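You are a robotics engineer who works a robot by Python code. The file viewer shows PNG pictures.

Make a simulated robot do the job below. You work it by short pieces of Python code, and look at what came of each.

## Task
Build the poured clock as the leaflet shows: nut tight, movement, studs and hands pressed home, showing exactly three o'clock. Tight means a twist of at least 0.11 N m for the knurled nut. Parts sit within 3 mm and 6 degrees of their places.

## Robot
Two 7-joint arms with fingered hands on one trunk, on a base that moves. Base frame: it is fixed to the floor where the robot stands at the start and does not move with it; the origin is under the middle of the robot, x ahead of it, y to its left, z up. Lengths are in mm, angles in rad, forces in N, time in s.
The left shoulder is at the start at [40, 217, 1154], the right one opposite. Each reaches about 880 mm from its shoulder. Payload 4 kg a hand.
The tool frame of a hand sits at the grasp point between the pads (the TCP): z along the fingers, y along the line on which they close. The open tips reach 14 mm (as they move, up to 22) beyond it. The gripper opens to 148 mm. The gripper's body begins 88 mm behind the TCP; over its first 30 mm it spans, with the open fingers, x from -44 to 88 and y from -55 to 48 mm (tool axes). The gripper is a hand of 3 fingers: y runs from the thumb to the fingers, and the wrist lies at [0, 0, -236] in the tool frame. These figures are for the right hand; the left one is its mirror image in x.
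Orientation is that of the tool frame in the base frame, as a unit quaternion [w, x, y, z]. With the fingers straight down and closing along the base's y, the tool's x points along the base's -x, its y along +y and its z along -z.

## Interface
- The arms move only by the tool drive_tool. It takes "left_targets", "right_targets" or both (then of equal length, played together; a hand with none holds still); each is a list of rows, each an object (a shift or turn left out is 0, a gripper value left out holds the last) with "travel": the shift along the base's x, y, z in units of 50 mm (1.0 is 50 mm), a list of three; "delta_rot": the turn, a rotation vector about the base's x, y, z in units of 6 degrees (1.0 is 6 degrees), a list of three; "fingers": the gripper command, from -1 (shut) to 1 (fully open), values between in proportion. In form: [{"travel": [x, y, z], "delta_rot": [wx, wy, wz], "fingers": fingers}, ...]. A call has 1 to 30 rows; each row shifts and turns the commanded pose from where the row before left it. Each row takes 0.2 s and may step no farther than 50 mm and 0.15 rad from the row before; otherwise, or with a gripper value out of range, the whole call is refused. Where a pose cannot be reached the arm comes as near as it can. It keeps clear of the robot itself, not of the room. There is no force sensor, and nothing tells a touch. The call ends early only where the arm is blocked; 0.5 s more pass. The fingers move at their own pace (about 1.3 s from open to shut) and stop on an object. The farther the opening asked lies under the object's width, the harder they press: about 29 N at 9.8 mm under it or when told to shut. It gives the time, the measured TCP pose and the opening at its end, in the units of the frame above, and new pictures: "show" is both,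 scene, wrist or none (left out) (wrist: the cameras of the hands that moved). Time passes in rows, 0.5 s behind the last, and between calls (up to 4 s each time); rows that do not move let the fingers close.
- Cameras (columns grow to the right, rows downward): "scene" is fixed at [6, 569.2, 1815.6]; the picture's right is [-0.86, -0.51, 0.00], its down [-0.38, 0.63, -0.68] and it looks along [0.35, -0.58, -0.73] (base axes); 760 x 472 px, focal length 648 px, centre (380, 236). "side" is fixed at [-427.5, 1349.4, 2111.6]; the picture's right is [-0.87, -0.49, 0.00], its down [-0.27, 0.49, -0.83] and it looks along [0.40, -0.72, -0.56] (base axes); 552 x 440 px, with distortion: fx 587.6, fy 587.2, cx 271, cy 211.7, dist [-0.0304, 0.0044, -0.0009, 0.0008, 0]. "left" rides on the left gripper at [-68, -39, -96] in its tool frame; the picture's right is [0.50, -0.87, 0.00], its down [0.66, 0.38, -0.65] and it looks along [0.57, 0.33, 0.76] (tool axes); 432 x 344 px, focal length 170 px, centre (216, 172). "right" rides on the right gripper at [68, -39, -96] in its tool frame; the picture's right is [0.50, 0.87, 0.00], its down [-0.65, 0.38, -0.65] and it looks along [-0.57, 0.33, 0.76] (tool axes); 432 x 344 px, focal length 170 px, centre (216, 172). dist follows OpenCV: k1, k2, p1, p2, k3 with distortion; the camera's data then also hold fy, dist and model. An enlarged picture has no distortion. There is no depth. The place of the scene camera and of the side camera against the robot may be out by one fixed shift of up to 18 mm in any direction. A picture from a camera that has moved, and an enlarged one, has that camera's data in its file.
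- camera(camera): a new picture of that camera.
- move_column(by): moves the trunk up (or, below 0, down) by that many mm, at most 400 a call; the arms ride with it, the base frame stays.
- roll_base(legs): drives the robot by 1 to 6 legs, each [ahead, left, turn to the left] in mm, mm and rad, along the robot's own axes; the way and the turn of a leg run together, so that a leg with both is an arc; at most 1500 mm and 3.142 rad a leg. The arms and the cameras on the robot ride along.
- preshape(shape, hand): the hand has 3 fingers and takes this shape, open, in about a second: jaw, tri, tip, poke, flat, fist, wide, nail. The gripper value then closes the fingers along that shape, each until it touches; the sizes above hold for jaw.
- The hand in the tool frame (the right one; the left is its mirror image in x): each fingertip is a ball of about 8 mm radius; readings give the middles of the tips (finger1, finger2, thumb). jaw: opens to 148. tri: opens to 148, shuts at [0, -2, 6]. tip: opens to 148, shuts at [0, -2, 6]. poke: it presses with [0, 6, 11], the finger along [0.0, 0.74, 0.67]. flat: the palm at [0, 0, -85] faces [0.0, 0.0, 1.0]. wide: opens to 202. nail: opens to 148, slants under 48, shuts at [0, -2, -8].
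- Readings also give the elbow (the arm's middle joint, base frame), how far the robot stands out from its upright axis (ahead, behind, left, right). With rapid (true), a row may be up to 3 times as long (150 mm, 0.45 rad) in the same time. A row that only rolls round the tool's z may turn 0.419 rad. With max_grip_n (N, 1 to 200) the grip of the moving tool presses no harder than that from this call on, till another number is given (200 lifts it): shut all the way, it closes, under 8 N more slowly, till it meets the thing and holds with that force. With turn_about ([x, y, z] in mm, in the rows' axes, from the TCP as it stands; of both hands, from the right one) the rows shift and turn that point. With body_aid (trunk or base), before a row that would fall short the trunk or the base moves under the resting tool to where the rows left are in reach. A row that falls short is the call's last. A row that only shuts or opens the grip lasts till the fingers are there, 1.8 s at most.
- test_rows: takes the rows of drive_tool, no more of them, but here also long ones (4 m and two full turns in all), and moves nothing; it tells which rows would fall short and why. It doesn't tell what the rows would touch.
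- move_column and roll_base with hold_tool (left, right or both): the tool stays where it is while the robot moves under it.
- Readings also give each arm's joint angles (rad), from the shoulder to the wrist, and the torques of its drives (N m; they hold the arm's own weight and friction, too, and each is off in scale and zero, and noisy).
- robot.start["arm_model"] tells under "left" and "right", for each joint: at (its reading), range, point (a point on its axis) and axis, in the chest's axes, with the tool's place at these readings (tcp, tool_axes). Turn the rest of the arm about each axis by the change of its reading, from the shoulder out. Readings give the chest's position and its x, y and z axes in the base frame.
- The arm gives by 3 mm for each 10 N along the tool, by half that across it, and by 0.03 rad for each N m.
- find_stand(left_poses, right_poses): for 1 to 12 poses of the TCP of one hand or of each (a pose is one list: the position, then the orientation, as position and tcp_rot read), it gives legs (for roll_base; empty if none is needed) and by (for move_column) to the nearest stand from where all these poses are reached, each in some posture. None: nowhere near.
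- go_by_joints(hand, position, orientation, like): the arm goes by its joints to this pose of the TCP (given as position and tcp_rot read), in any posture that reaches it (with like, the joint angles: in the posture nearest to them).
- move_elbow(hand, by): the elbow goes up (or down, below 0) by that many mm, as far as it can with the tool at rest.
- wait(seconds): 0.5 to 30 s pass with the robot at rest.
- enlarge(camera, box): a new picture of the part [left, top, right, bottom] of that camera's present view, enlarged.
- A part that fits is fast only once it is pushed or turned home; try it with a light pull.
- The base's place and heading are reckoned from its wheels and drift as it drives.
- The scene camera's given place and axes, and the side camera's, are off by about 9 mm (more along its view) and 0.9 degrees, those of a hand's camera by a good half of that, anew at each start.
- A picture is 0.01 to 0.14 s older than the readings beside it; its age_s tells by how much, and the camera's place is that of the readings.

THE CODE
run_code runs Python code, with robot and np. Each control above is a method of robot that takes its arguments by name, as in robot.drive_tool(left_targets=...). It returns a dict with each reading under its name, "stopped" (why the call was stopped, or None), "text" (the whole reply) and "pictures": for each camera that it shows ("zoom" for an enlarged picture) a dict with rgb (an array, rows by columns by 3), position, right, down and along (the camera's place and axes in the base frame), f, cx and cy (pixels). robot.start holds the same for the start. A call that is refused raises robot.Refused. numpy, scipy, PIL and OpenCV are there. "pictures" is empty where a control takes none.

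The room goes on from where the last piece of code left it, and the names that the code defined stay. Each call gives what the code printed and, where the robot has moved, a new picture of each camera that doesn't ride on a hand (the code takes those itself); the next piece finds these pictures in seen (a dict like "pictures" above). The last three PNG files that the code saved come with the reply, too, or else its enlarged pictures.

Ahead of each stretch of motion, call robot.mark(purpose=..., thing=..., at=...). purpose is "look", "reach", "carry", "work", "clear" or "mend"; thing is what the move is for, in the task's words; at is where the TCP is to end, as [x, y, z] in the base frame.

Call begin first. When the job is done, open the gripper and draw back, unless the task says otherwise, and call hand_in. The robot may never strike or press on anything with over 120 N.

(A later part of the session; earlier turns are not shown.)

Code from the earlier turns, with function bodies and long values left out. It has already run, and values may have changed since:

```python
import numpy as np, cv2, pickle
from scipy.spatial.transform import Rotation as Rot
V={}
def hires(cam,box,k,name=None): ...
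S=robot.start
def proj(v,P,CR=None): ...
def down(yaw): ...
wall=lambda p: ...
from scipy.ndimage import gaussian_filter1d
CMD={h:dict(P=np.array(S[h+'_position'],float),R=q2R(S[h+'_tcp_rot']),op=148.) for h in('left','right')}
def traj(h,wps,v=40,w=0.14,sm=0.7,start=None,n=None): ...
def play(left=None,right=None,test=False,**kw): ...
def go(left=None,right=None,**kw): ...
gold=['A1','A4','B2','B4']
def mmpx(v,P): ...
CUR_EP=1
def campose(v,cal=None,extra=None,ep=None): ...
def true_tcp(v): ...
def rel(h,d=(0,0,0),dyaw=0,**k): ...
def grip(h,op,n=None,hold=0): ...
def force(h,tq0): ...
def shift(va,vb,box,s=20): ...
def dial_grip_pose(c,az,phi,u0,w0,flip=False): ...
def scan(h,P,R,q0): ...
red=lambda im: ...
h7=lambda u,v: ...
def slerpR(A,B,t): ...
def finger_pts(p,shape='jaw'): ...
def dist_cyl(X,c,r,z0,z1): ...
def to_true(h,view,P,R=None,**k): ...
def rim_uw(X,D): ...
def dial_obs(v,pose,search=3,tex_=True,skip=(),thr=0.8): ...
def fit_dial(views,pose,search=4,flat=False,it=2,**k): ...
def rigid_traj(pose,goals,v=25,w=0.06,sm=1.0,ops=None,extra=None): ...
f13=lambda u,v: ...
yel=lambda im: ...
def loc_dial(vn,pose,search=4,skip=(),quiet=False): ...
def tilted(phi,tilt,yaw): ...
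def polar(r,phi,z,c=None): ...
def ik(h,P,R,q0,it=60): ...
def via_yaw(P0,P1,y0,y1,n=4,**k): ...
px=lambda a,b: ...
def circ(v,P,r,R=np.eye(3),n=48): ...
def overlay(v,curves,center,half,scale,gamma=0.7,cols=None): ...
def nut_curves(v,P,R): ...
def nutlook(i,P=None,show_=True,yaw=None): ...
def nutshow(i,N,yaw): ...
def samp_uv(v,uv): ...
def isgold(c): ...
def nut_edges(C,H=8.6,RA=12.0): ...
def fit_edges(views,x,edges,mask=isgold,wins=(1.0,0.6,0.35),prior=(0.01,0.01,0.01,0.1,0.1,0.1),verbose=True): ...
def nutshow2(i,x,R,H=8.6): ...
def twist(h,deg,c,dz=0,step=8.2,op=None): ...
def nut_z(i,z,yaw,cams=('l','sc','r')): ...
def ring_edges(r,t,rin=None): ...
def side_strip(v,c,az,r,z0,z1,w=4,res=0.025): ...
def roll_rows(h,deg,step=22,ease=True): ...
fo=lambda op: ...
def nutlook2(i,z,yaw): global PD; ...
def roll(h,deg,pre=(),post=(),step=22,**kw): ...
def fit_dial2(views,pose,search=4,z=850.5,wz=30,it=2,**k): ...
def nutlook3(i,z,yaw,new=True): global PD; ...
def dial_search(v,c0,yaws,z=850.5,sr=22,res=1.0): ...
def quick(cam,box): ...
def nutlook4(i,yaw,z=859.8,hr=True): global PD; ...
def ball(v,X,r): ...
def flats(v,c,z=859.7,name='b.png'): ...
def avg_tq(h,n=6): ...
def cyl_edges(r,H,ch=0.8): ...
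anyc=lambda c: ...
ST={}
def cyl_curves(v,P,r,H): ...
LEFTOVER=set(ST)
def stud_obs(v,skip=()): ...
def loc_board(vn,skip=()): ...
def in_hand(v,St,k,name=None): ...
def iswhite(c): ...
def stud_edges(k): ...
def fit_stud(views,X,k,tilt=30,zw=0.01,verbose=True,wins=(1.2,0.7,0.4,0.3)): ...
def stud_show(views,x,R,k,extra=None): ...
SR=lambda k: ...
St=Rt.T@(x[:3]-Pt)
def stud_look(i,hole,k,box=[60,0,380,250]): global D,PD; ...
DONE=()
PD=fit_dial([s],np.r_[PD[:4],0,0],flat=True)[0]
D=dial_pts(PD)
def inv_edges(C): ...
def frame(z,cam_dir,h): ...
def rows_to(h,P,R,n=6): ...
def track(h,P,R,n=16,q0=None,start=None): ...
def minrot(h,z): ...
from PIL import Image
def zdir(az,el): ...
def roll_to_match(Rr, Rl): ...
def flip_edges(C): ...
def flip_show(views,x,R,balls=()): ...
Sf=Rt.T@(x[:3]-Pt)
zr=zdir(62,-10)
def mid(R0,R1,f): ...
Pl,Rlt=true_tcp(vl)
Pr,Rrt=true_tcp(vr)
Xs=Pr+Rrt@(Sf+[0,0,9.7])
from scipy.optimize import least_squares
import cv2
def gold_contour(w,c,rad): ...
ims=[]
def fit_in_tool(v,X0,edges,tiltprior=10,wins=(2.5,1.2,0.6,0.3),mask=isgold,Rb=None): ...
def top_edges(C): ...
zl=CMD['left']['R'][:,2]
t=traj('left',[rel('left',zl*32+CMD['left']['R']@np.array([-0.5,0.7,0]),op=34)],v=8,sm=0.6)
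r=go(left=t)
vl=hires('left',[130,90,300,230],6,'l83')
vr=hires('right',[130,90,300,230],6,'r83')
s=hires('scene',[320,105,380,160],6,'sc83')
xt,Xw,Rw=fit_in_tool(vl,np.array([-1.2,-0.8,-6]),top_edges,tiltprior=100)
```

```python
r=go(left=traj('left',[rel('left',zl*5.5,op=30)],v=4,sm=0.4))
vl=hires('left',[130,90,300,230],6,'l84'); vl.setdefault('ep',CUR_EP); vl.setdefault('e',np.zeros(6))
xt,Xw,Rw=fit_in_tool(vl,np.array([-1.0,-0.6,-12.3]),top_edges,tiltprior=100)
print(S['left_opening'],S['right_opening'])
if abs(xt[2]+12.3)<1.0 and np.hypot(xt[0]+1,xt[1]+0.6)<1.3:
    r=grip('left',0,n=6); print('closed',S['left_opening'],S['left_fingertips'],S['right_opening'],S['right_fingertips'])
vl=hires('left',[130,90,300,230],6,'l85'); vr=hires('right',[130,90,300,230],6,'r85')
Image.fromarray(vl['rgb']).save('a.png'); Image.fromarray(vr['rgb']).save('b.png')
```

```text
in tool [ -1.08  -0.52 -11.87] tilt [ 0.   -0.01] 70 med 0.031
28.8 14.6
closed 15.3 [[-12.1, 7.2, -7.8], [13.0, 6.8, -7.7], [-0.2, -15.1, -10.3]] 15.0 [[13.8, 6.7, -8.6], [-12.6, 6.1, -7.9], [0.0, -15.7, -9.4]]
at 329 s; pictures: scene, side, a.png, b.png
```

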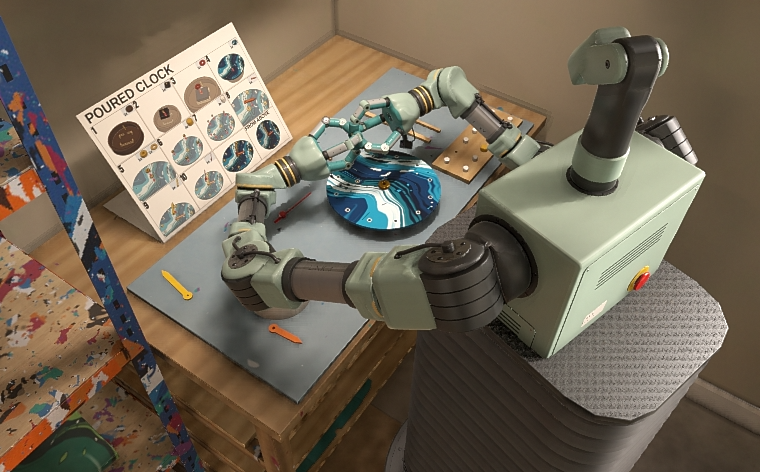

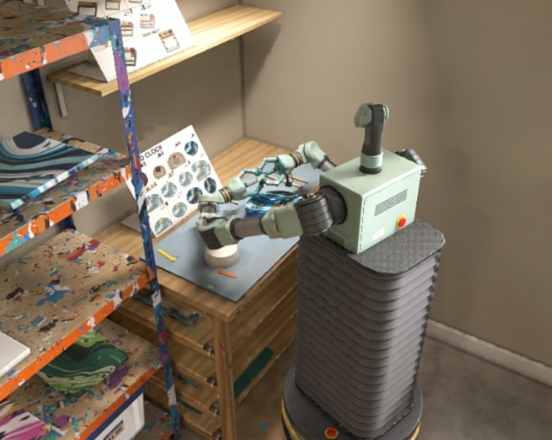

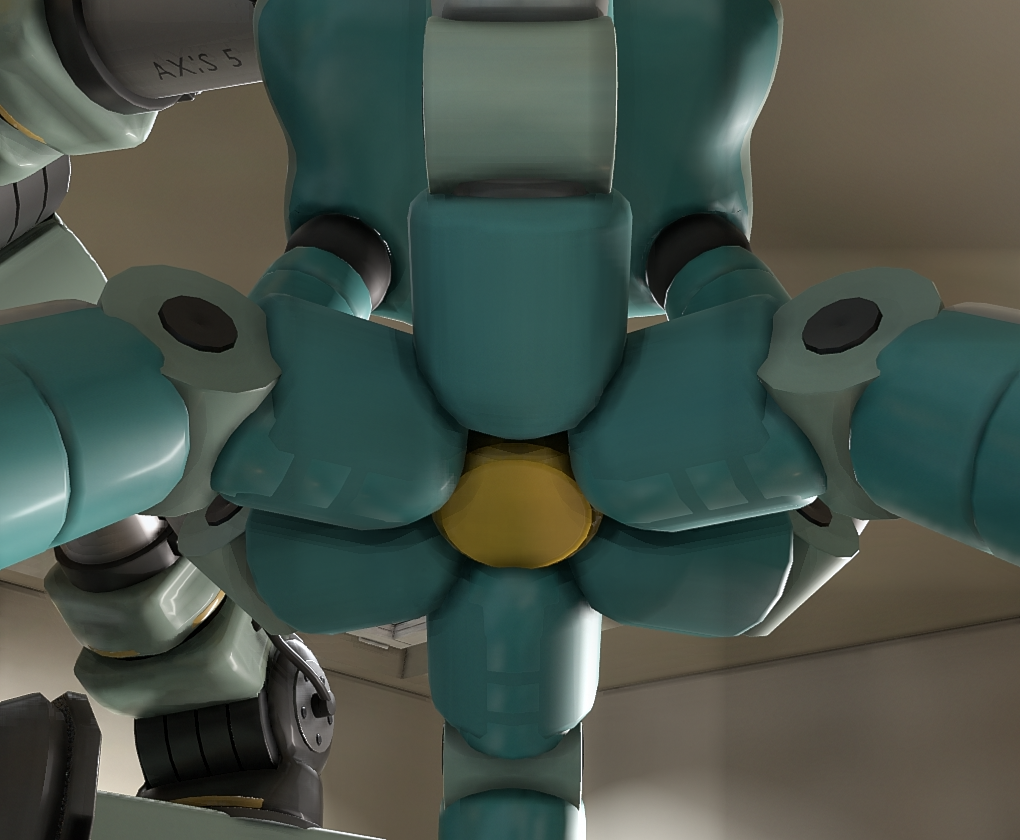

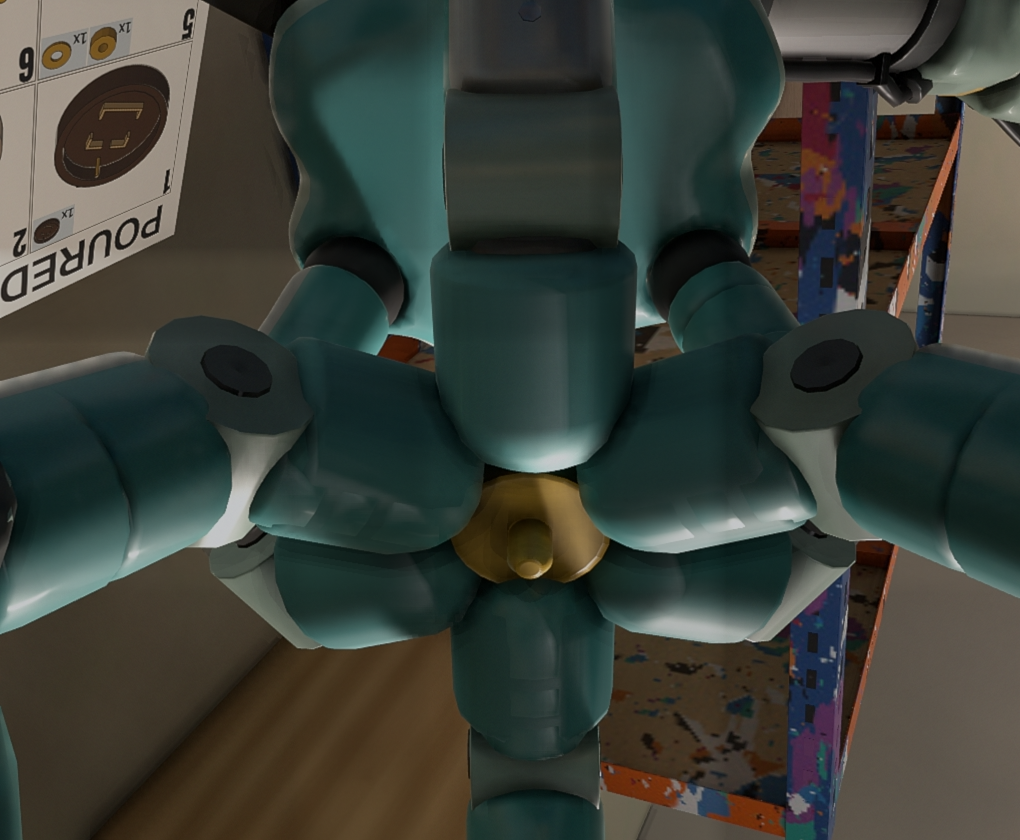

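```python
r=grip('right',31); print(S['left_opening'],S['left_fingertips'],S['right_opening'])
vl=hires('left',[130,90,300,230],6,'l86'); vl.setdefault('ep',CUR_EP); vl.setdefault('e',np.zeros(6))
xt,Xw,Rw=fit_in_tool(vl,np.array([-1.0,-0.6,-12.0]),top_edges,tiltprior=10)
vr=hires('right',[130,90,300,230],6,'r86')
Image.fromarray(vl['rgb']).save('a.png'); Image.fromarray(vr['rgb']).save('b.png')
```

```text
15.2 [[-12.1, 7.2, -7.8], [13.1, 7.0, -9.2], [-0.2, -15.1, -10.3]] 30.9
in tool [ -0.35  -0.96 -12.5 ] tilt [-1.7   0.04] 61 med 0.024
at 330 s; pictures: scene, side, a.png, b.png
```

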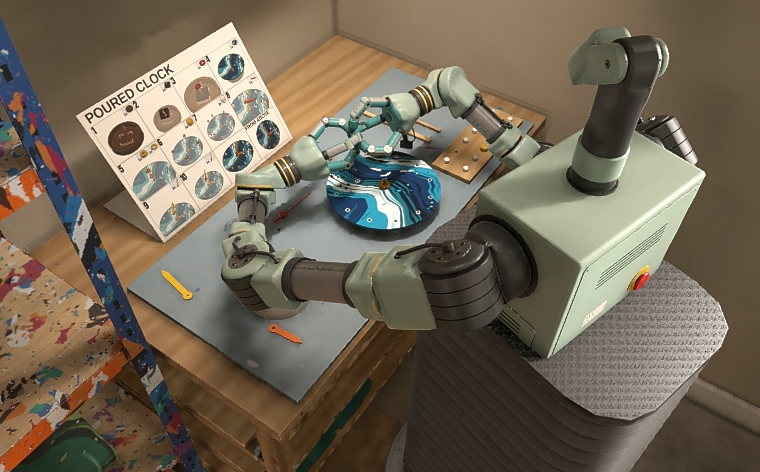

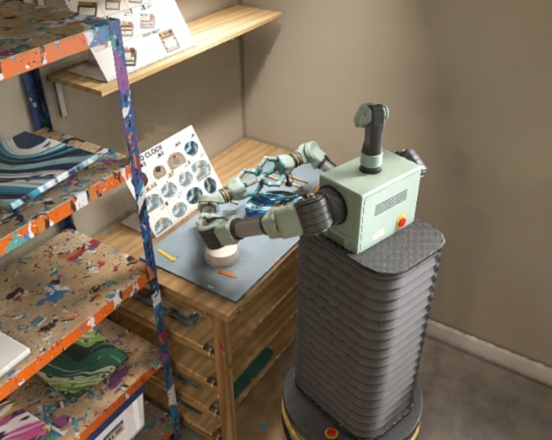

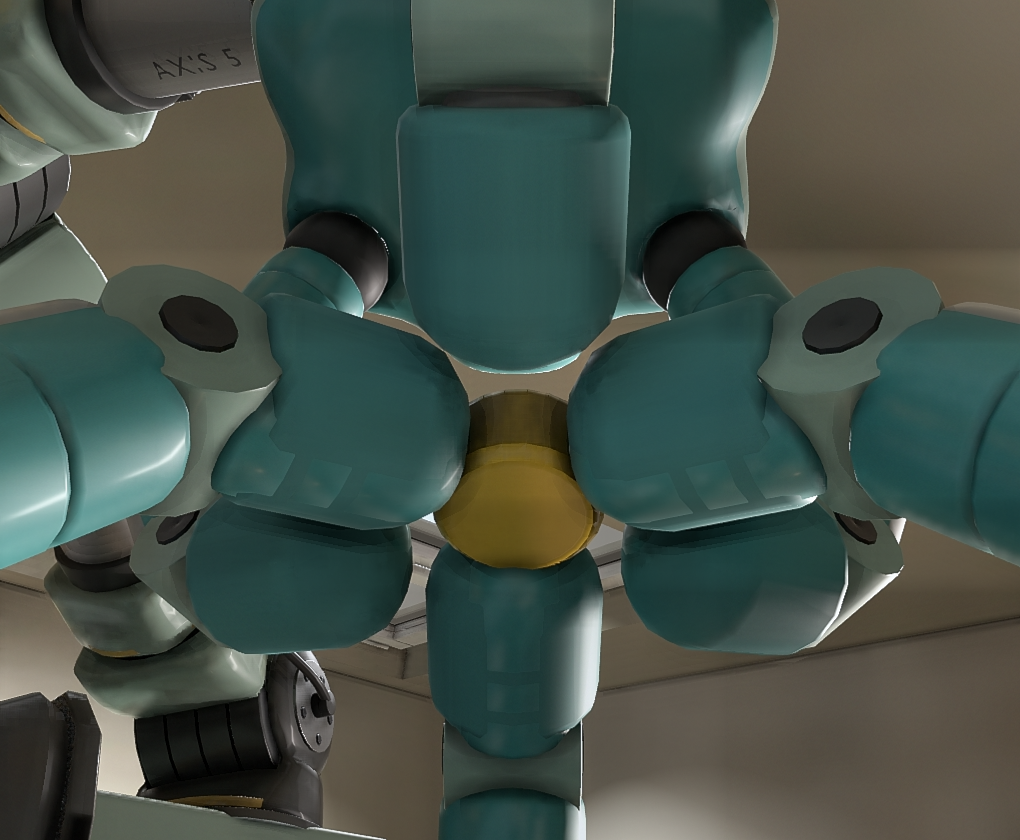

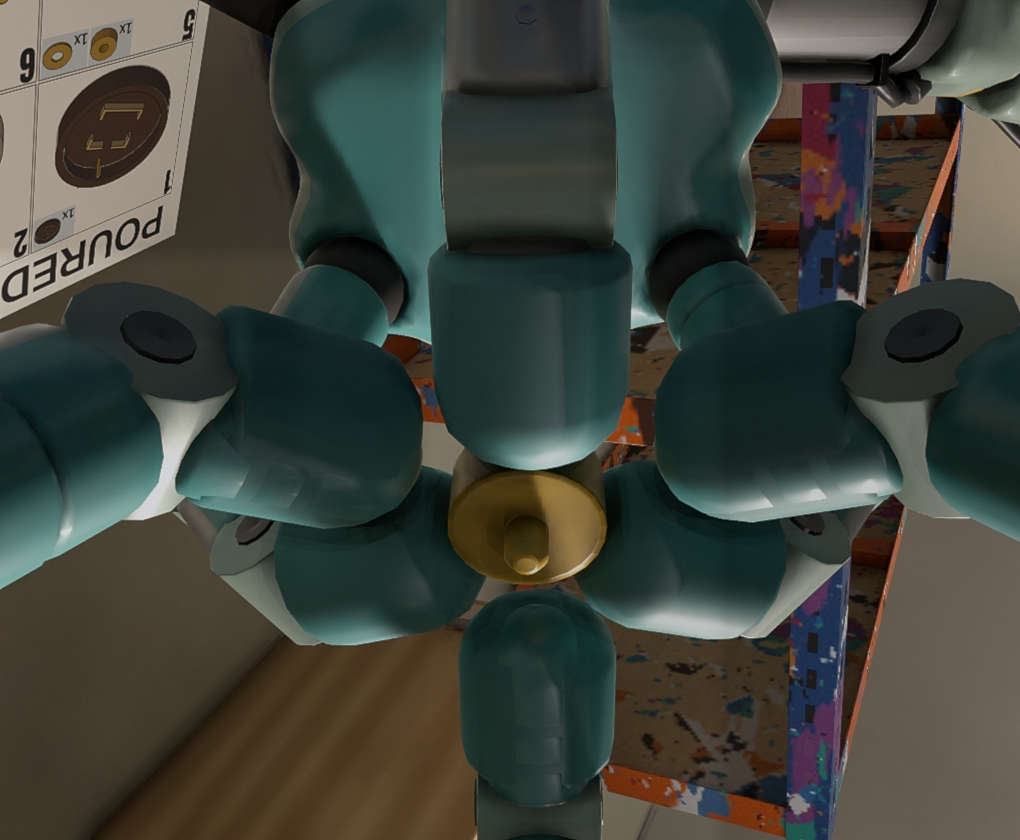

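```python
print({k:np.round(v,1) for k,v in ST.items()},LEFTOVER,St)
StL=xt.copy()
robot.mark(purpose='carry',thing='gold stud to the 9 o\'clock hole',at=[471.3,-218.5,863])
Rl1=down(32); PLh=np.r_[D['d9'][:2]-(Rl1@StL)[:2],863]
Rr1=down(26); k='B2'; PRh=np.r_[ST[k][:2]-(Rr1@St)[:2],839]
cl,cr=CMD['left'],CMD['right']
wl=[rel('left',-zl*12),dict(P=np.array([530,-262,965.]),R=mid(cl['R'],Rl1,0.35)),dict(P=PLh+[3,-3,30],R=mid(cl['R'],Rl1,0.95)),dict(P=PLh,R=Rl1)]
wr=[rel('right',-zr*35,op=31),dict(P=np.array([470,-430,945.]),R=mid(cr['R'],Rr1,0.5),op=31),dict(P=PRh+[3,3,35],R=mid(cr['R'],Rr1,0.97),op=30),dict(P=PRh,R=Rr1,op=30)]
tl=traj('left',wl,v=25,w=0.125); tr=traj('right',wr,v=25,w=0.125); n=max(len(tl),len(tr))
tl=traj('left',wl,v=25,w=0.125,n=n); tr=traj('right',wr,v=25,w=0.125,n=n)
ql=np.array(S['left_joint angles']); qr=np.array(S['right_joint angles'])
for a,b in zip(tl,tr):
    ql,pl,_=ik('left',a['P'],a['R'],ql); qr,pr,_=ik('right',b['P'],b['R'],qr)
    print(np.round(a['P']),np.round(a['P']+a['R']@[-68,-39,-96]),np.round(pl[3]),'|',np.round(b['P']),np.round(b['P']+b['R']@[68,-39,-96]),np.round(pr[3]),round(np.linalg.norm(a['P']-b['P'])))
print(ql,qr,play(tl,tr,test=True))
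```

```text
{'A0': array([ 426.8, -492.2,  835.4]), 'A1': array([ 423.9, -537.2,  835.4]), 'A2': array([ 421. , -582.2,  835.4]), 'A3': array([ 418. , -627.1,  835.4]), 'A4': array([ 415.1, -672. ,  835.4]), 'A5': array([ 412.2, -717. ,  835.4]), 'B0': array([ 377. , -489.2,  835.4]), 'B1': array([ 374. , -534.2,  835.4]), 'B2': array([ 371.1, -579.2,  835.4]), 'B3': array([ 368.1, -624.1,  835.4]), 'B4': array([ 365.2, -669. ,  835.4]), 'B5': array([ 362.3, -714. ,  835.4])} {'A2', 'B0', 'B1', 'A3', 'B2', 'A4', 'B4', 'B5', 'B3', 'A5', 'A0'} [ -0.09  -1.31 -12.62]
[ 555. -306.  975.] [ 652. -259.  914.] [487. 106. 999.] | [ 556. -307.  976.] [ 498. -398.  916.] [ 196. -506.  896.] 2
[ 555. -298.  974.] [ 654. -248.  918.] [ 490.  118. 1008.] | [ 547. -323.  978.] [ 489. -415.  920.] [ 188. -519.  900.] 27
[ 551. -289.  972.] [ 653. -235.  926.] [ 495.  134. 1025.] | [ 535. -342.  976.] [ 475. -437.  926.] [ 180. -540.  910.] 55
[ 545. -282.  970.] [ 650. -225.  936.] [ 500.  148. 1046.] | [ 522. -359.  971.] [ 460. -460.  934.] [ 173. -563.  927.] 81
[ 540. -275.  968.] [ 646. -215.  946.] [ 504.  159. 1069.] | [ 509. -377.  964.] [ 445. -480.  942.] [ 167. -583.  945.] 107
[ 534. -268.  966.] [ 642. -207.  957.] [ 507.  166. 1092.] | [ 496. -395.  958.] [ 431. -500.  951.] [ 163. -601.  965.] 133
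[ 528. -261.  962.] [ 636. -201.  965.] [ 509.  169. 1115.] | [ 483. -412.  951.] [ 418. -517.  959.] [ 159. -615.  983.] 158
[ 522. -256.  955.] [ 630. -197.  971.] [ 512.  167. 1138.] | [ 470. -430.  944.] [ 406. -534.  966.] [ 155. -626. 1000.] 182
[ 516. -252.  947.] [ 623. -195.  975.] [ 513.  161. 1160.] | [ 457. -449.  936.] [ 394. -550.  969.] [ 149. -635. 1012.] 206
[ 509. -247.  939.] [ 615. -195.  979.] [ 514.  152. 1182.] | [ 445. -468.  926.] [ 383. -566.  970.] [ 142. -643. 1021.] 230
[ 503. -242.  931.] [ 606. -195.  982.] [ 515.  138. 1205.] | [ 432. -487.  917.] [ 372. -581.  971.] [ 135. -649. 1029.] 255
[ 497. -238.  923.] [ 596. -197.  984.] [ 514.  121. 1227.] | [ 419. -506.  908.] [ 362. -596.  971.] [ 129. -654. 1036.] 279
[ 491. -233.  915.] [ 586. -199.  986.] [ 511.   99. 1248.] | [ 407. -525.  899.] [ 352. -610.  970.] [ 123. -658. 1041.] 304
[ 484. -229.  907.] [ 576. -203.  986.] [ 506.   74. 1266.] | [ 394. -544.  889.] [ 343. -623.  969.] [ 117. -662. 1046.] 328
[ 478. -224.  898.] [ 565. -207.  985.] [ 500.   46. 1280.] | [ 382. -562.  879.] [ 334. -635.  967.] [ 112. -664. 1048.] 351
[ 474. -221.  884.] [ 556. -211.  977.] [ 495.   20. 1286.] | [ 374. -573.  863.] [ 328. -642.  956.] [ 108. -664. 1044.] 367
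[ 471. -219.  870.] [ 551. -214.  965.] [ 492.    1. 1283.] | [ 371. -577.  847.] [ 327. -643.  942.] [ 107. -661. 1036.] 373
[ 471. -218.  863.] [ 549. -215.  959.] [ 491.   -7. 1281.] | [ 370. -578.  839.] [ 326. -643.  935.] [ 107. -660. 1031.] 375
[ 1.98  0.17 -2.33  1.88 -1.56  0.97  0.54] [ 0.96  0.91 -0.95  1.82  2.02 -2.2  -0.85] True
at 330 s; pictures: scene, side
```

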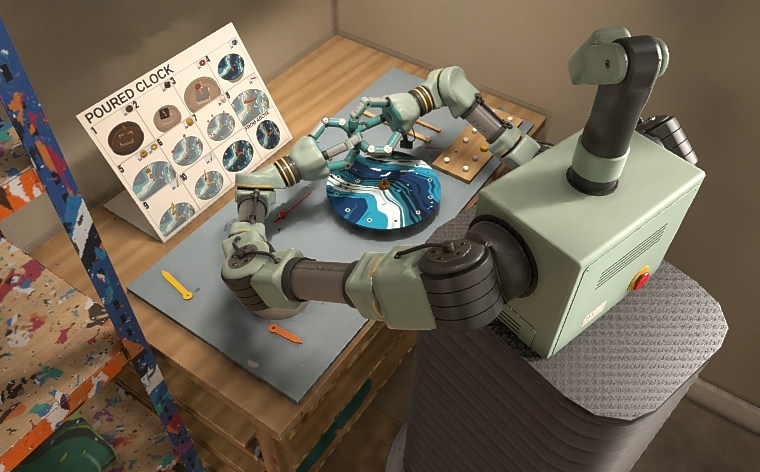

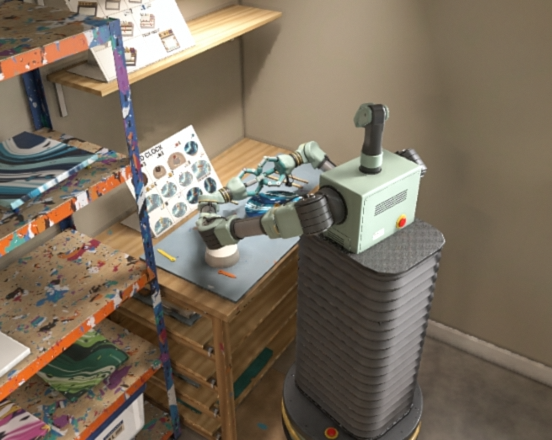

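```python
r=play(tl,tr); print(r['stopped'],S['left_opening'],S['left_position'],S['left_elbow'],S['right_position'],S['right_elbow'],wall(np.array(S['right_elbow'])))
v=hires('left',[40,0,400,260],5,'l87'); s=hires('scene',[320,130,450,250],6,'sc87')
pd,res,n=fit_dial2([s],PD,z=850.47,skip=DONE); print('dial',pd[:3],np.degrees(pd[3:]),n)
o=loc_dial('l87',PD,skip=('d9',),search=6); print(list(o)); Pt,Rt=true_tcp(v); print(Pt,CMD['left']['P'])
xt,Xw,Rw=fit_in_tool(v,StL,top_edges,tiltprior=30); print('top - hole',Xw-D['d9'])
stud_show([v,s],np.r_[Xw,0,0,0],Rw,'A1',D['d9'])
Image.fromarray(v['rgb']).resize((1260,910)).save('b.png')
```

```text
None 14.8 [471.1, -216.7, 862.9] [493.0, 14.0, 1274.6] [370.5, -577.7, 839.6] [99.6, -649.8, 1028.3] 133.85120000000006
dial [ 496.69 -320.39  850.47] [13.99  0.01  0.01] [17]
l87 n 7 med 0.04 max 0.11 e [ 0.52 -0.16 -0.36 -0.74  0.18 -0.85]
['d7', 'd8', 'd10', 't1', 't11', 't28', 't36']
[ 469.06 -215.07  862.31] [ 470.52 -217.86  863.  ]
in tool [ 2.93 -0.63 -9.91] tilt [-0.14 -7.27] 67 med 0.041
top - hole [-4.4   1.36 21.76]
at 334 s; pictures: scene, side, a.png, b.png
```

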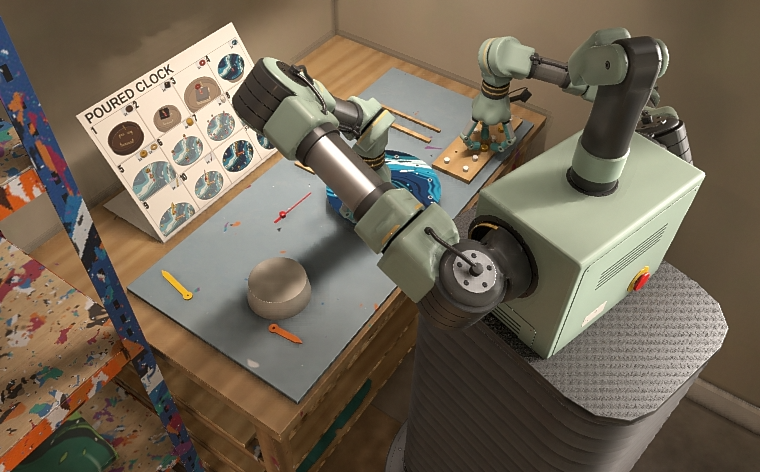

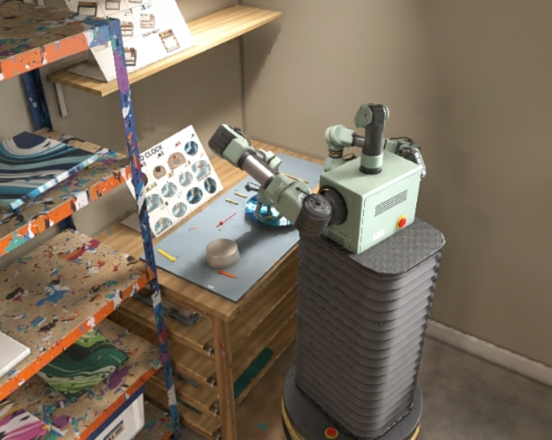

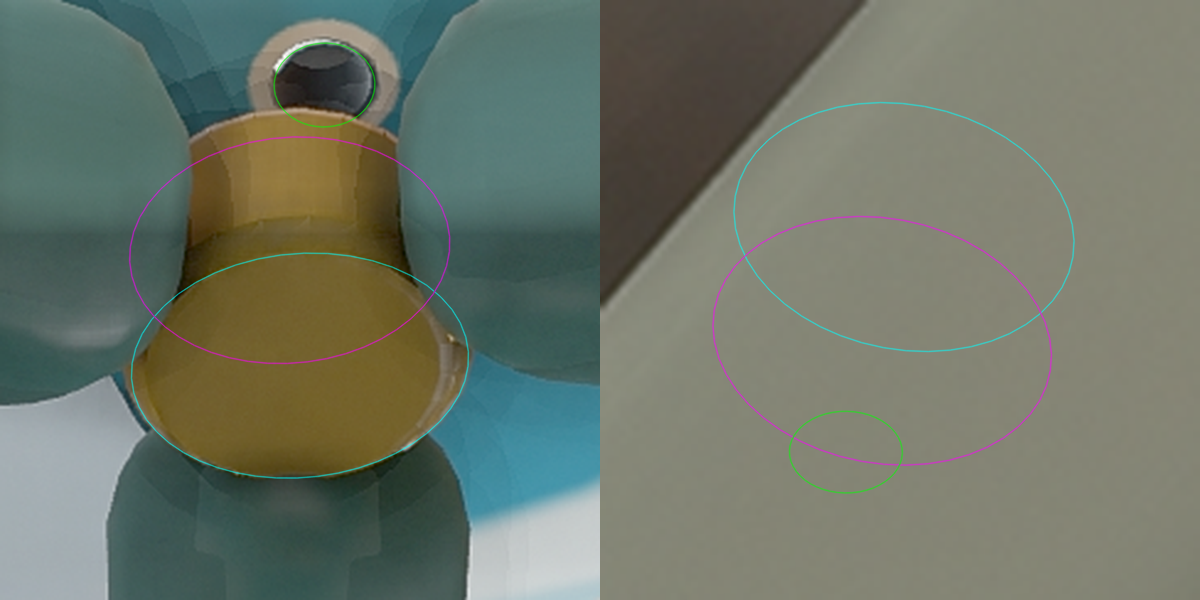

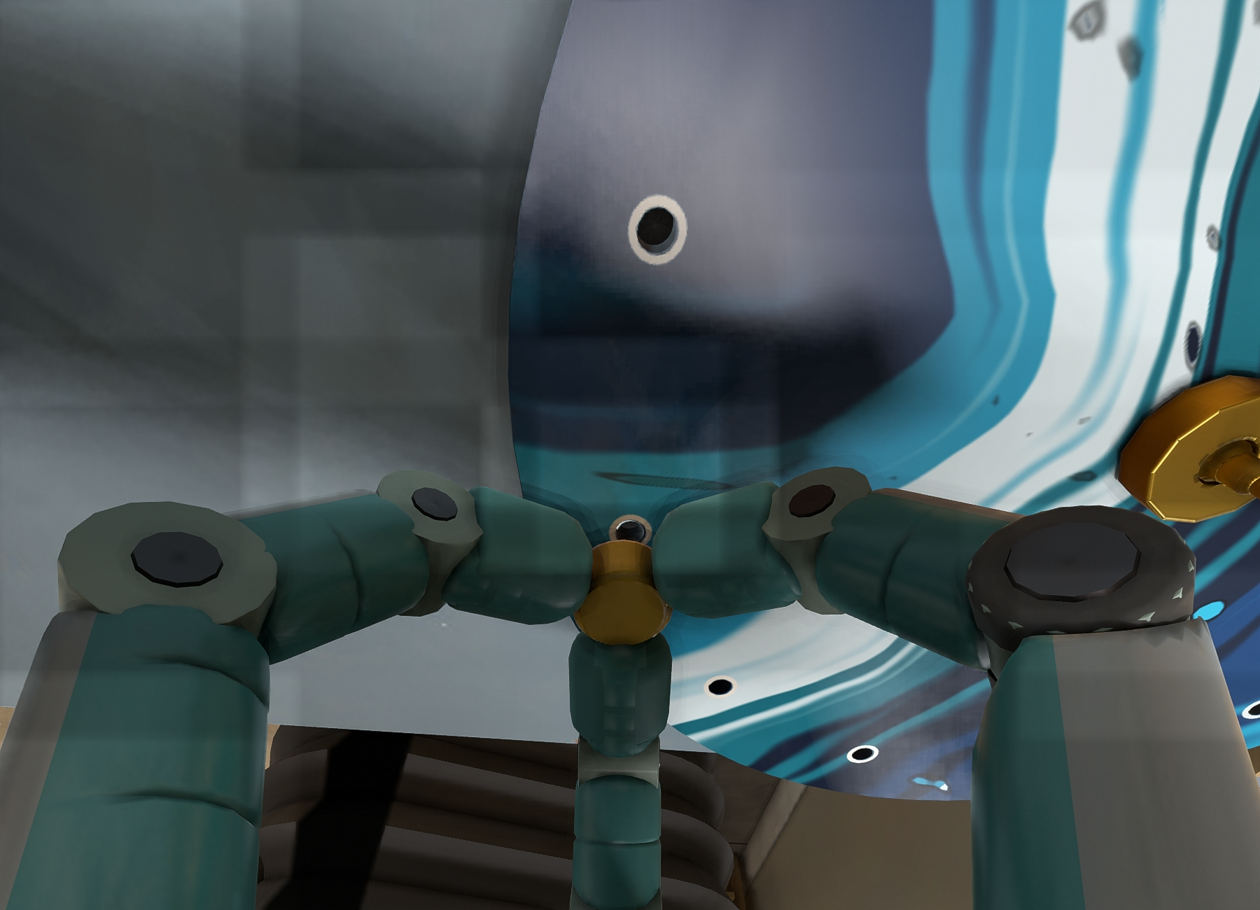

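```python
xt,Xw,Rw=fit_in_tool(v,StL,stud_edges('A1'),tiltprior=30,wins=(0.7,0.5,0.3)); print('top - hole',Xw-D['d9'], 'by StL',Pt+Rt@StL-D['d9'])
stud_show([v],np.r_[Xw,0,0,0],Rw,'A1',D['d9'])
```

```text
in tool [ -1.33  -2.57 -13.72] tilt [ 0.03 -1.83] 53 med 0.034
top - hole [ 0.24  1.97 25.56] by StL [-1.45  2.82 24.34]
at 334 s; pictures: a.png
```

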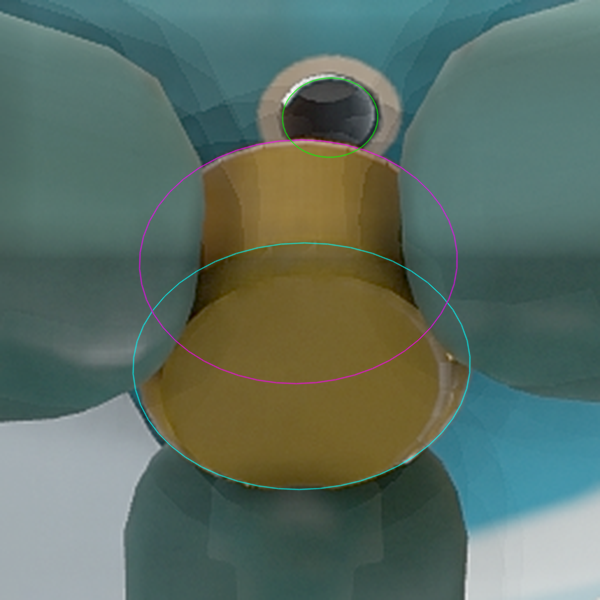

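```python
def held(v,S0,k,wins=(1.2,0.6,0.35),verbose=True):
    """held stud's top in the tool frame, its depth in the grip taken as known"""
    Pt,Rt=true_tcp(v); r,H=SR(k)
    x,R=fit_edges([v],np.r_[Pt+Rt@S0,0,0,0],stud_edges(k),mask=(isgold if k in gold else iswhite),wins=wins,prior=(.01,.01,300,100,100,100),verbose=verbose)
    return Rt.T@(x[:3]-Pt),x,R
StL2,x,R=held(v,np.array([-0.35,-2.0,-12.5]),'A1'); e=x[:3]-D['d9']; print(StL2,e)
r=go(left=traj('left',[rel('left',(-e[0],-e[1],-2)),rel('left',(-e[0],-e[1],-(e[2]-17.5)))],v=4,sm=0.4))
v=hires('left',[40,0,400,260],5,'l88')
o=loc_dial('l88',PD,skip=('d9',),search=4); print(list(o)); Pt,Rt=true_tcp(v); print(Pt,CMD['left']['P'],S['left_fingertips'])
StL2,x,R=held(v,StL2,'A1'); e=x[:3]-D['d9']; print(StL2,e)
stud_show([v],x,R,'A1',D['d9'])
```

```text
pos [ 470.55 -216.57  874.81] yaw 0.0 tilt deg [ 0.01 -0.01] n [58] med 0.096
[ -0.44  -2.08 -12.5 ] [-0.77  1.92 24.34]
l88 n 6 med 0.04 max 0.11 e [ 0.04  0.54 -0.89 -0.72  0.91 -1.38]
['d7', 'd8', 'd10', 't11', 't28', 't36']
[ 470.67 -217.98  855.79] [ 471.29 -219.78  856.16] [[-13.3, 6.7, -8.1], [13.0, 6.7, -8.5], [-0.5, -17.5, -7.9]]
pos [ 472.26 -219.38  868.29] yaw -0.0 tilt deg [0. 0.] n [62] med 0.057
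[ -0.59  -2.05 -12.5 ] [ 0.94 -0.89 17.82]
at 335 s; pictures: scene, side, a.png
```

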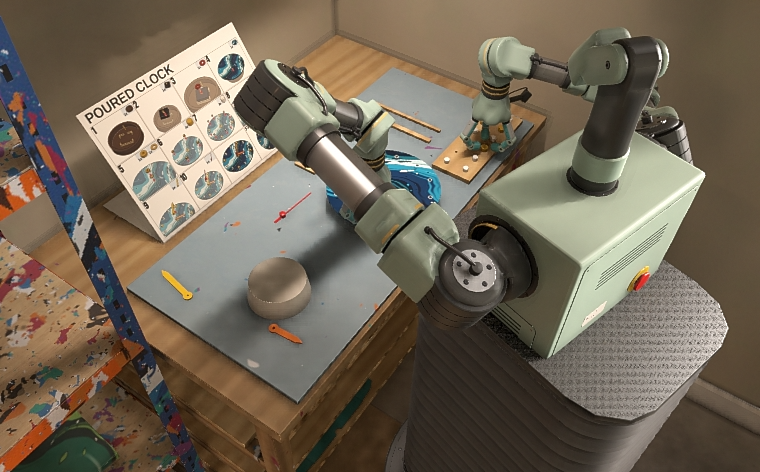

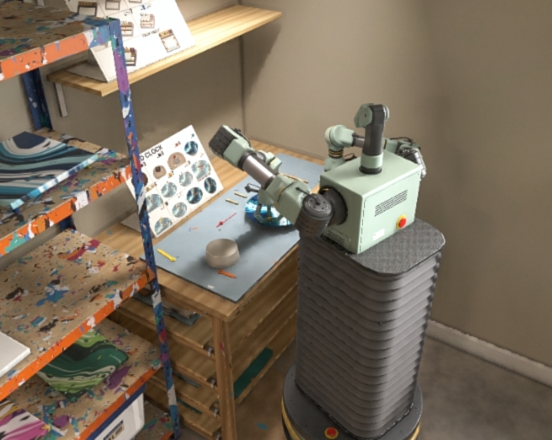

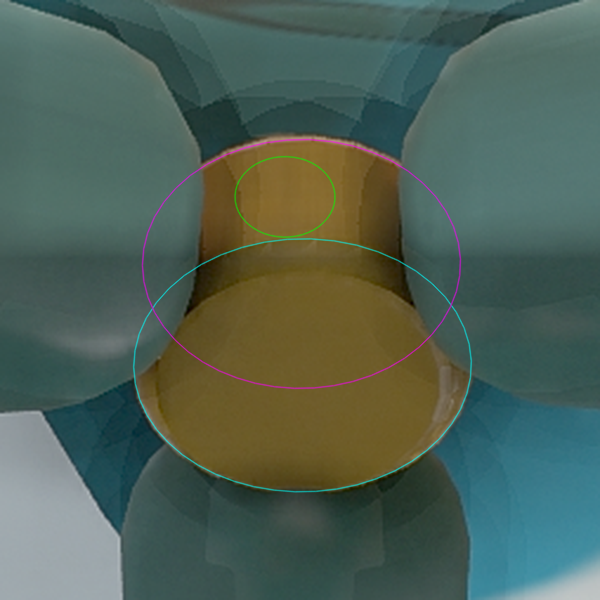

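```python
r=go(left=traj('left',[rel('left',(-0.75,0.7,-1.2)),rel('left',(-0.75,0.7,-6.0))],v=2.5,sm=0.4))
t0=S['t']
v=hires('left',[40,0,400,260],5,'l89')
o=loc_dial('l89',PD,skip=('d9',),search=4); print(list(o)); Pt,Rt=true_tcp(v); print(Pt,CMD['left']['P'],S['left_fingertips'],S['left_opening'])
StL3,x,R=held(v,StL2,'A1'); e=x[:3]-D['d9']; print(StL3,e)
stud_show([v],x,R,'A1',D['d9'])
```

```text
l89 n 5 med 0.06 max 0.10 e [-0.83  0.82  0.14 -0.21  0.67 -1.31]
['d7', 'd8', 'd10', 't11', 't36']
[ 469.93 -216.77  850.85] [ 470.54 -219.08  850.16] [[-13.3, 6.7, -8.1], [13.0, 6.7, -8.5], [-0.5, -17.5, -7.9]] 14.8
pos [ 471.53 -218.18  863.35] yaw 0.0 tilt deg [ 0. -0.] n [62] med 0.072
[ -0.57  -2.04 -12.5 ] [ 0.21  0.31 12.88]
at 336 s; pictures: scene, side, a.png
```

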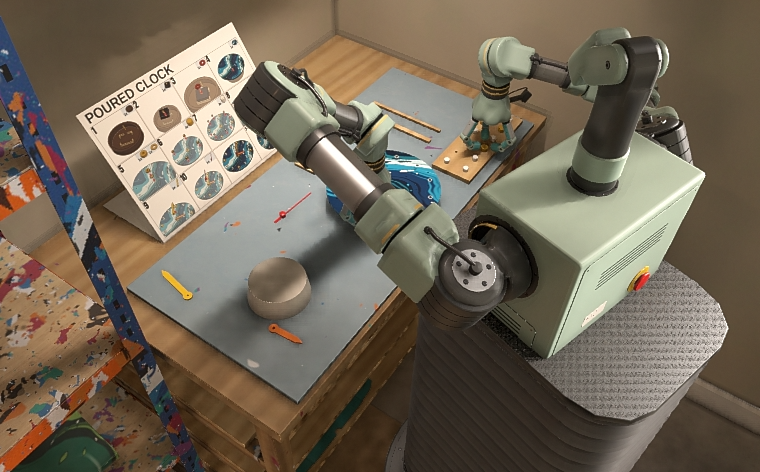

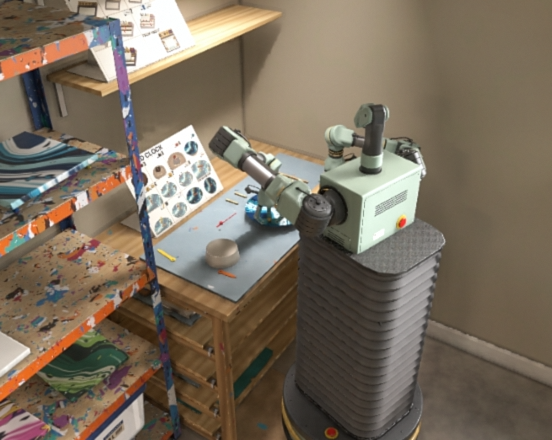

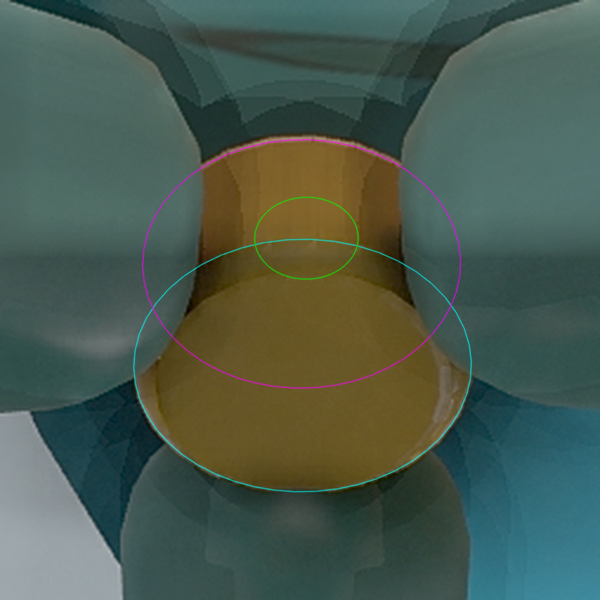

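```python
r=go(left=[rel('left',(0,0,-1.6),op=0)])
r=grip('left',28)
v=hires('left',[40,0,400,260],5,'l90')
o=loc_dial('l90',PD,skip=('d9',),search=4); Pt,Rt=true_tcp(v); print(Pt,CMD['left']['P'],S['left_opening'])
def seat_fit(views,hole,k,z0=10.5,wins=(1.8,1.0,0.5,0.3),xyw=3,verbose=True):
    x,R=fit_edges(views,np.r_[D[hole]+[0,0,z0],0,0,0],stud_edges(k),mask=(isgold if k in gold else iswhite),wins=wins,prior=(xyw,xyw,.01,100,5,5),verbose=verbose)
    return x,R
x,R=seat_fit([v],'d9','A1'); print(x[:3]-D['d9']); stud_show([v],x,R,'A1',D['d9'])
```

```text
l90 n 5 med 0.05 max 0.08 e [-0.52 -0.47  0.05 -0.08  0.27 -1.49]
[ 469.82 -216.55  849.32] [ 470.54 -219.08  848.56] 26.1
pos [ 472.13 -218.13  862.19] yaw -0.0 tilt deg [ 0.78 -0.85] n [65] med 0.037
[ 0.81  0.35 11.72]
at 338 s; pictures: scene, side, a.png
```

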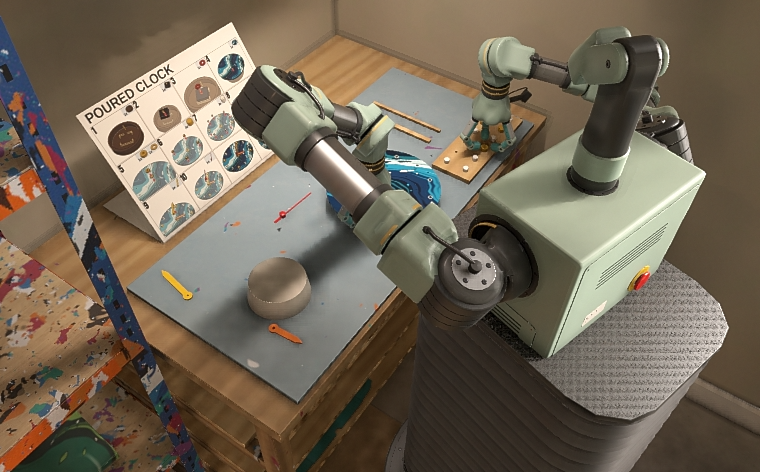

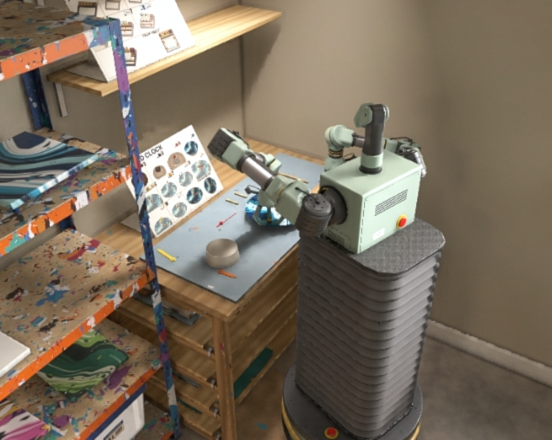

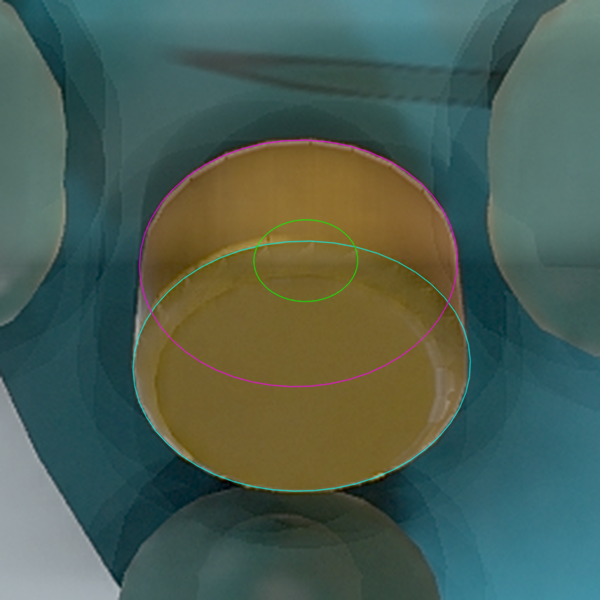

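```python
robot.mark(purpose='work',thing='press the gold stud home',at=[470.5,-219,854])
r=go(left=traj('left',[rel('left',(0,0,13.5))],v=7,sm=0.4))
r=grip('left',0,n=20); print(S['left_fingertips'],S['left_opening']); tq0=np.array(S['left_joint torques'])
r=go(left=[rel('left',(0,0,z),op=0) for z in(-3,-5.5,-7.5)]); print(S['t'],S['left_position'],S['left_fingertips'],force('left',tq0))
r=go(left=[rel('left',(0,0,z),op=0) for z in(5,12,17)]); print(S['t'])
v=hires('left',[40,0,400,260],5,'l91')
o=loc_dial('l91',PD,skip=('d9',),search=4); Pt,Rt=true_tcp(v); print(Pt,CMD['left']['P'],S['left_opening'])
s=hires('scene',[320,130,450,250],6,'sc91')
pd,res,n=fit_dial2([s],PD,z=850.47,skip=DONE); print('dial',pd[:3],np.degrees(pd[3:]),n)
x,R=seat_fit([v],'d9','A1',xyw=30); print(x[:3]-D['d9']); stud_show([v],x,R,'A1',D['d9'])
```

```text
[[-5.1, 2.7, -8.4], [5.9, 2.2, -7.9], [-0.3, -6.3, -7.8]] 0.0
341.6 [471.4, -217.9, 857.6] [[-5.1, 2.7, -8.4], [5.9, 2.2, -7.9], [0.4, -5.7, -9.0]] [-1.65  0.59  9.61]
342.5
l91 n 8 med 0.03 max 0.07 e [-0.35 -0.56 -0.29 -0.89 -0.13 -1.67]
[ 470.22 -217.14  871.06] [ 470.54 -219.08  871.56] 0.0
dial [ 496.68 -320.42  850.47] [14.01  0.03 -0.01] [17]
pos [ 471.32 -218.49  861.43] yaw 0.0 tilt deg [  0.11 -14.21] n [27] med 0.064
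[-0.    0.   10.96]
at 342 s; pictures: scene, side, a.png
```

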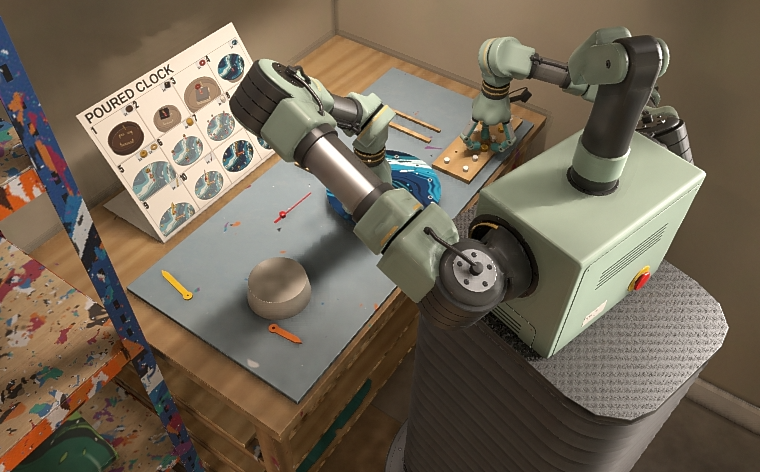

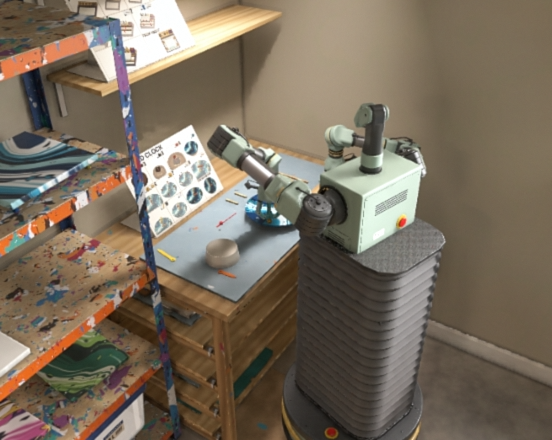

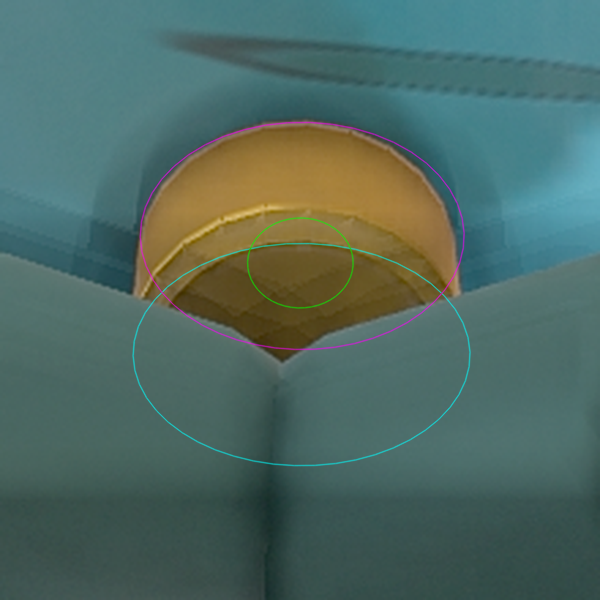

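```python
def seat_fit(views,hole,k,z0=9.7,wins=(1.2,0.6,0.3),xyw=30,verbose=False,tilt=300):
    return fit_edges(views,np.r_[D[hole]+[0,0,z0],0,0,0],stud_edges(k),mask=(isgold if k in gold else iswhite),wins=wins,prior=(xyw,xyw,.01,100,tilt,tilt),verbose=verbose)
for nm,z0 in(('l90',11),('l91',9.7),('l91',8.7)):
    x,R=seat_fit([V[nm]],'d9','A1',z0=z0,verbose=True); print(nm,x[:3]-D['d9'])
stud_show([v],x,R,'A1',D['d9'])
```

```text
pos [ 471.32 -218.49  861.12] yaw 0.0 tilt deg [ 0. -0.] n [46] med 0.112
l90 [ 0.    0.   10.65]
pos [ 471.32 -218.49  860.33] yaw 0.0 tilt deg [-0. -0.] n [30] med 0.118
l91 [0.   0.   9.86]
pos [ 471.32 -218.49  860.33] yaw 0.0 tilt deg [-0. -0.] n [30] med 0.118
l91 [0.   0.   9.86]
at 342 s; pictures: a.png
```

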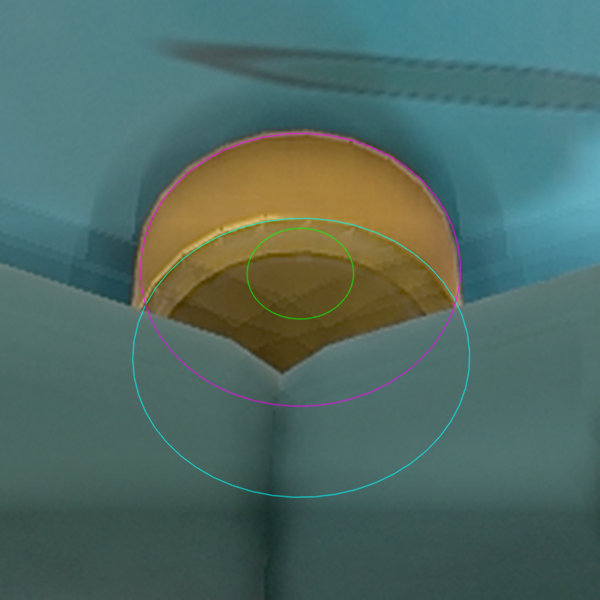

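```python
robot.mark(purpose='work',thing='try the gold stud with a light pull',at=[470.5,-219,853])
r=go(left=[rel('left',(0,0,z),op=28) for z in(-2,-6,-12,-18,-21.6)])
r=grip('left',0,n=3); print(S['t'],S['left_opening'],S['left_fingertips'])
v0=quick('left',[160,120,270,208]); 
r=go(left=[rel('left',(0,0,z),op=0) for z in(2,4)]); print(S['t'],S['left_opening'],S['left_fingertips'])
v1=quick('left',[160,120,270,208]); v2=quick('left',[110,30,330,205]); print(v1['text'][:200])
r=grip('left',28); print(S['t'])
v=hires('left',[40,0,400,260],5,'l92')
o=loc_dial('l92',PD,skip=('d9',),search=4); Pt,Rt=true_tcp(v); print(Pt,CMD['left']['P'],S['left_opening'])
s=hires('scene',[320,130,450,250],6,'sc92')
pd,res,n=fit_dial2([s],PD,z=850.47,skip=DONE); print('dial',pd[:3],np.degrees(pd[3:]),n)
x,R=seat_fit([v],'d9','A1',verbose=True); print(x[:3]-D['d9']); stud_show([v],x,R,'A1',D['d9'])
Image.fromarray(np.hstack([v0['rgb'],v1['rgb']])).resize((1296,516)).save('b.png')
```

```text
345.2 15.5 [[-12.3, 6.7, -7.8], [13.6, 7.8, -7.8], [-0.2, -16.2, -9.0]]
346.1 14.3 [[-10.7, 7.6, -9.5], [12.6, 6.1, -8.6], [0.1, -15.1, -8.7]]
3.91 times; it has an f, cx and cy of its own
347.3
l92 n 7 med 0.04 max 0.20 e [-2.06 -0.52 -0.1  -1.08 -0.59 -0.84]
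[ 469.91 -217.44  853.55] [ 470.54 -219.08  853.96] 26.9
dial [ 496.65 -320.41  850.47] [14.02  0.02 -0.01] [17]
pos [ 471.32 -218.49  860.28] yaw 0.0 tilt deg [ 0. -0.] n [60] med 0.131
[0.   0.   9.81]
at 347 s; pictures: scene, side, a.png, b.png
```

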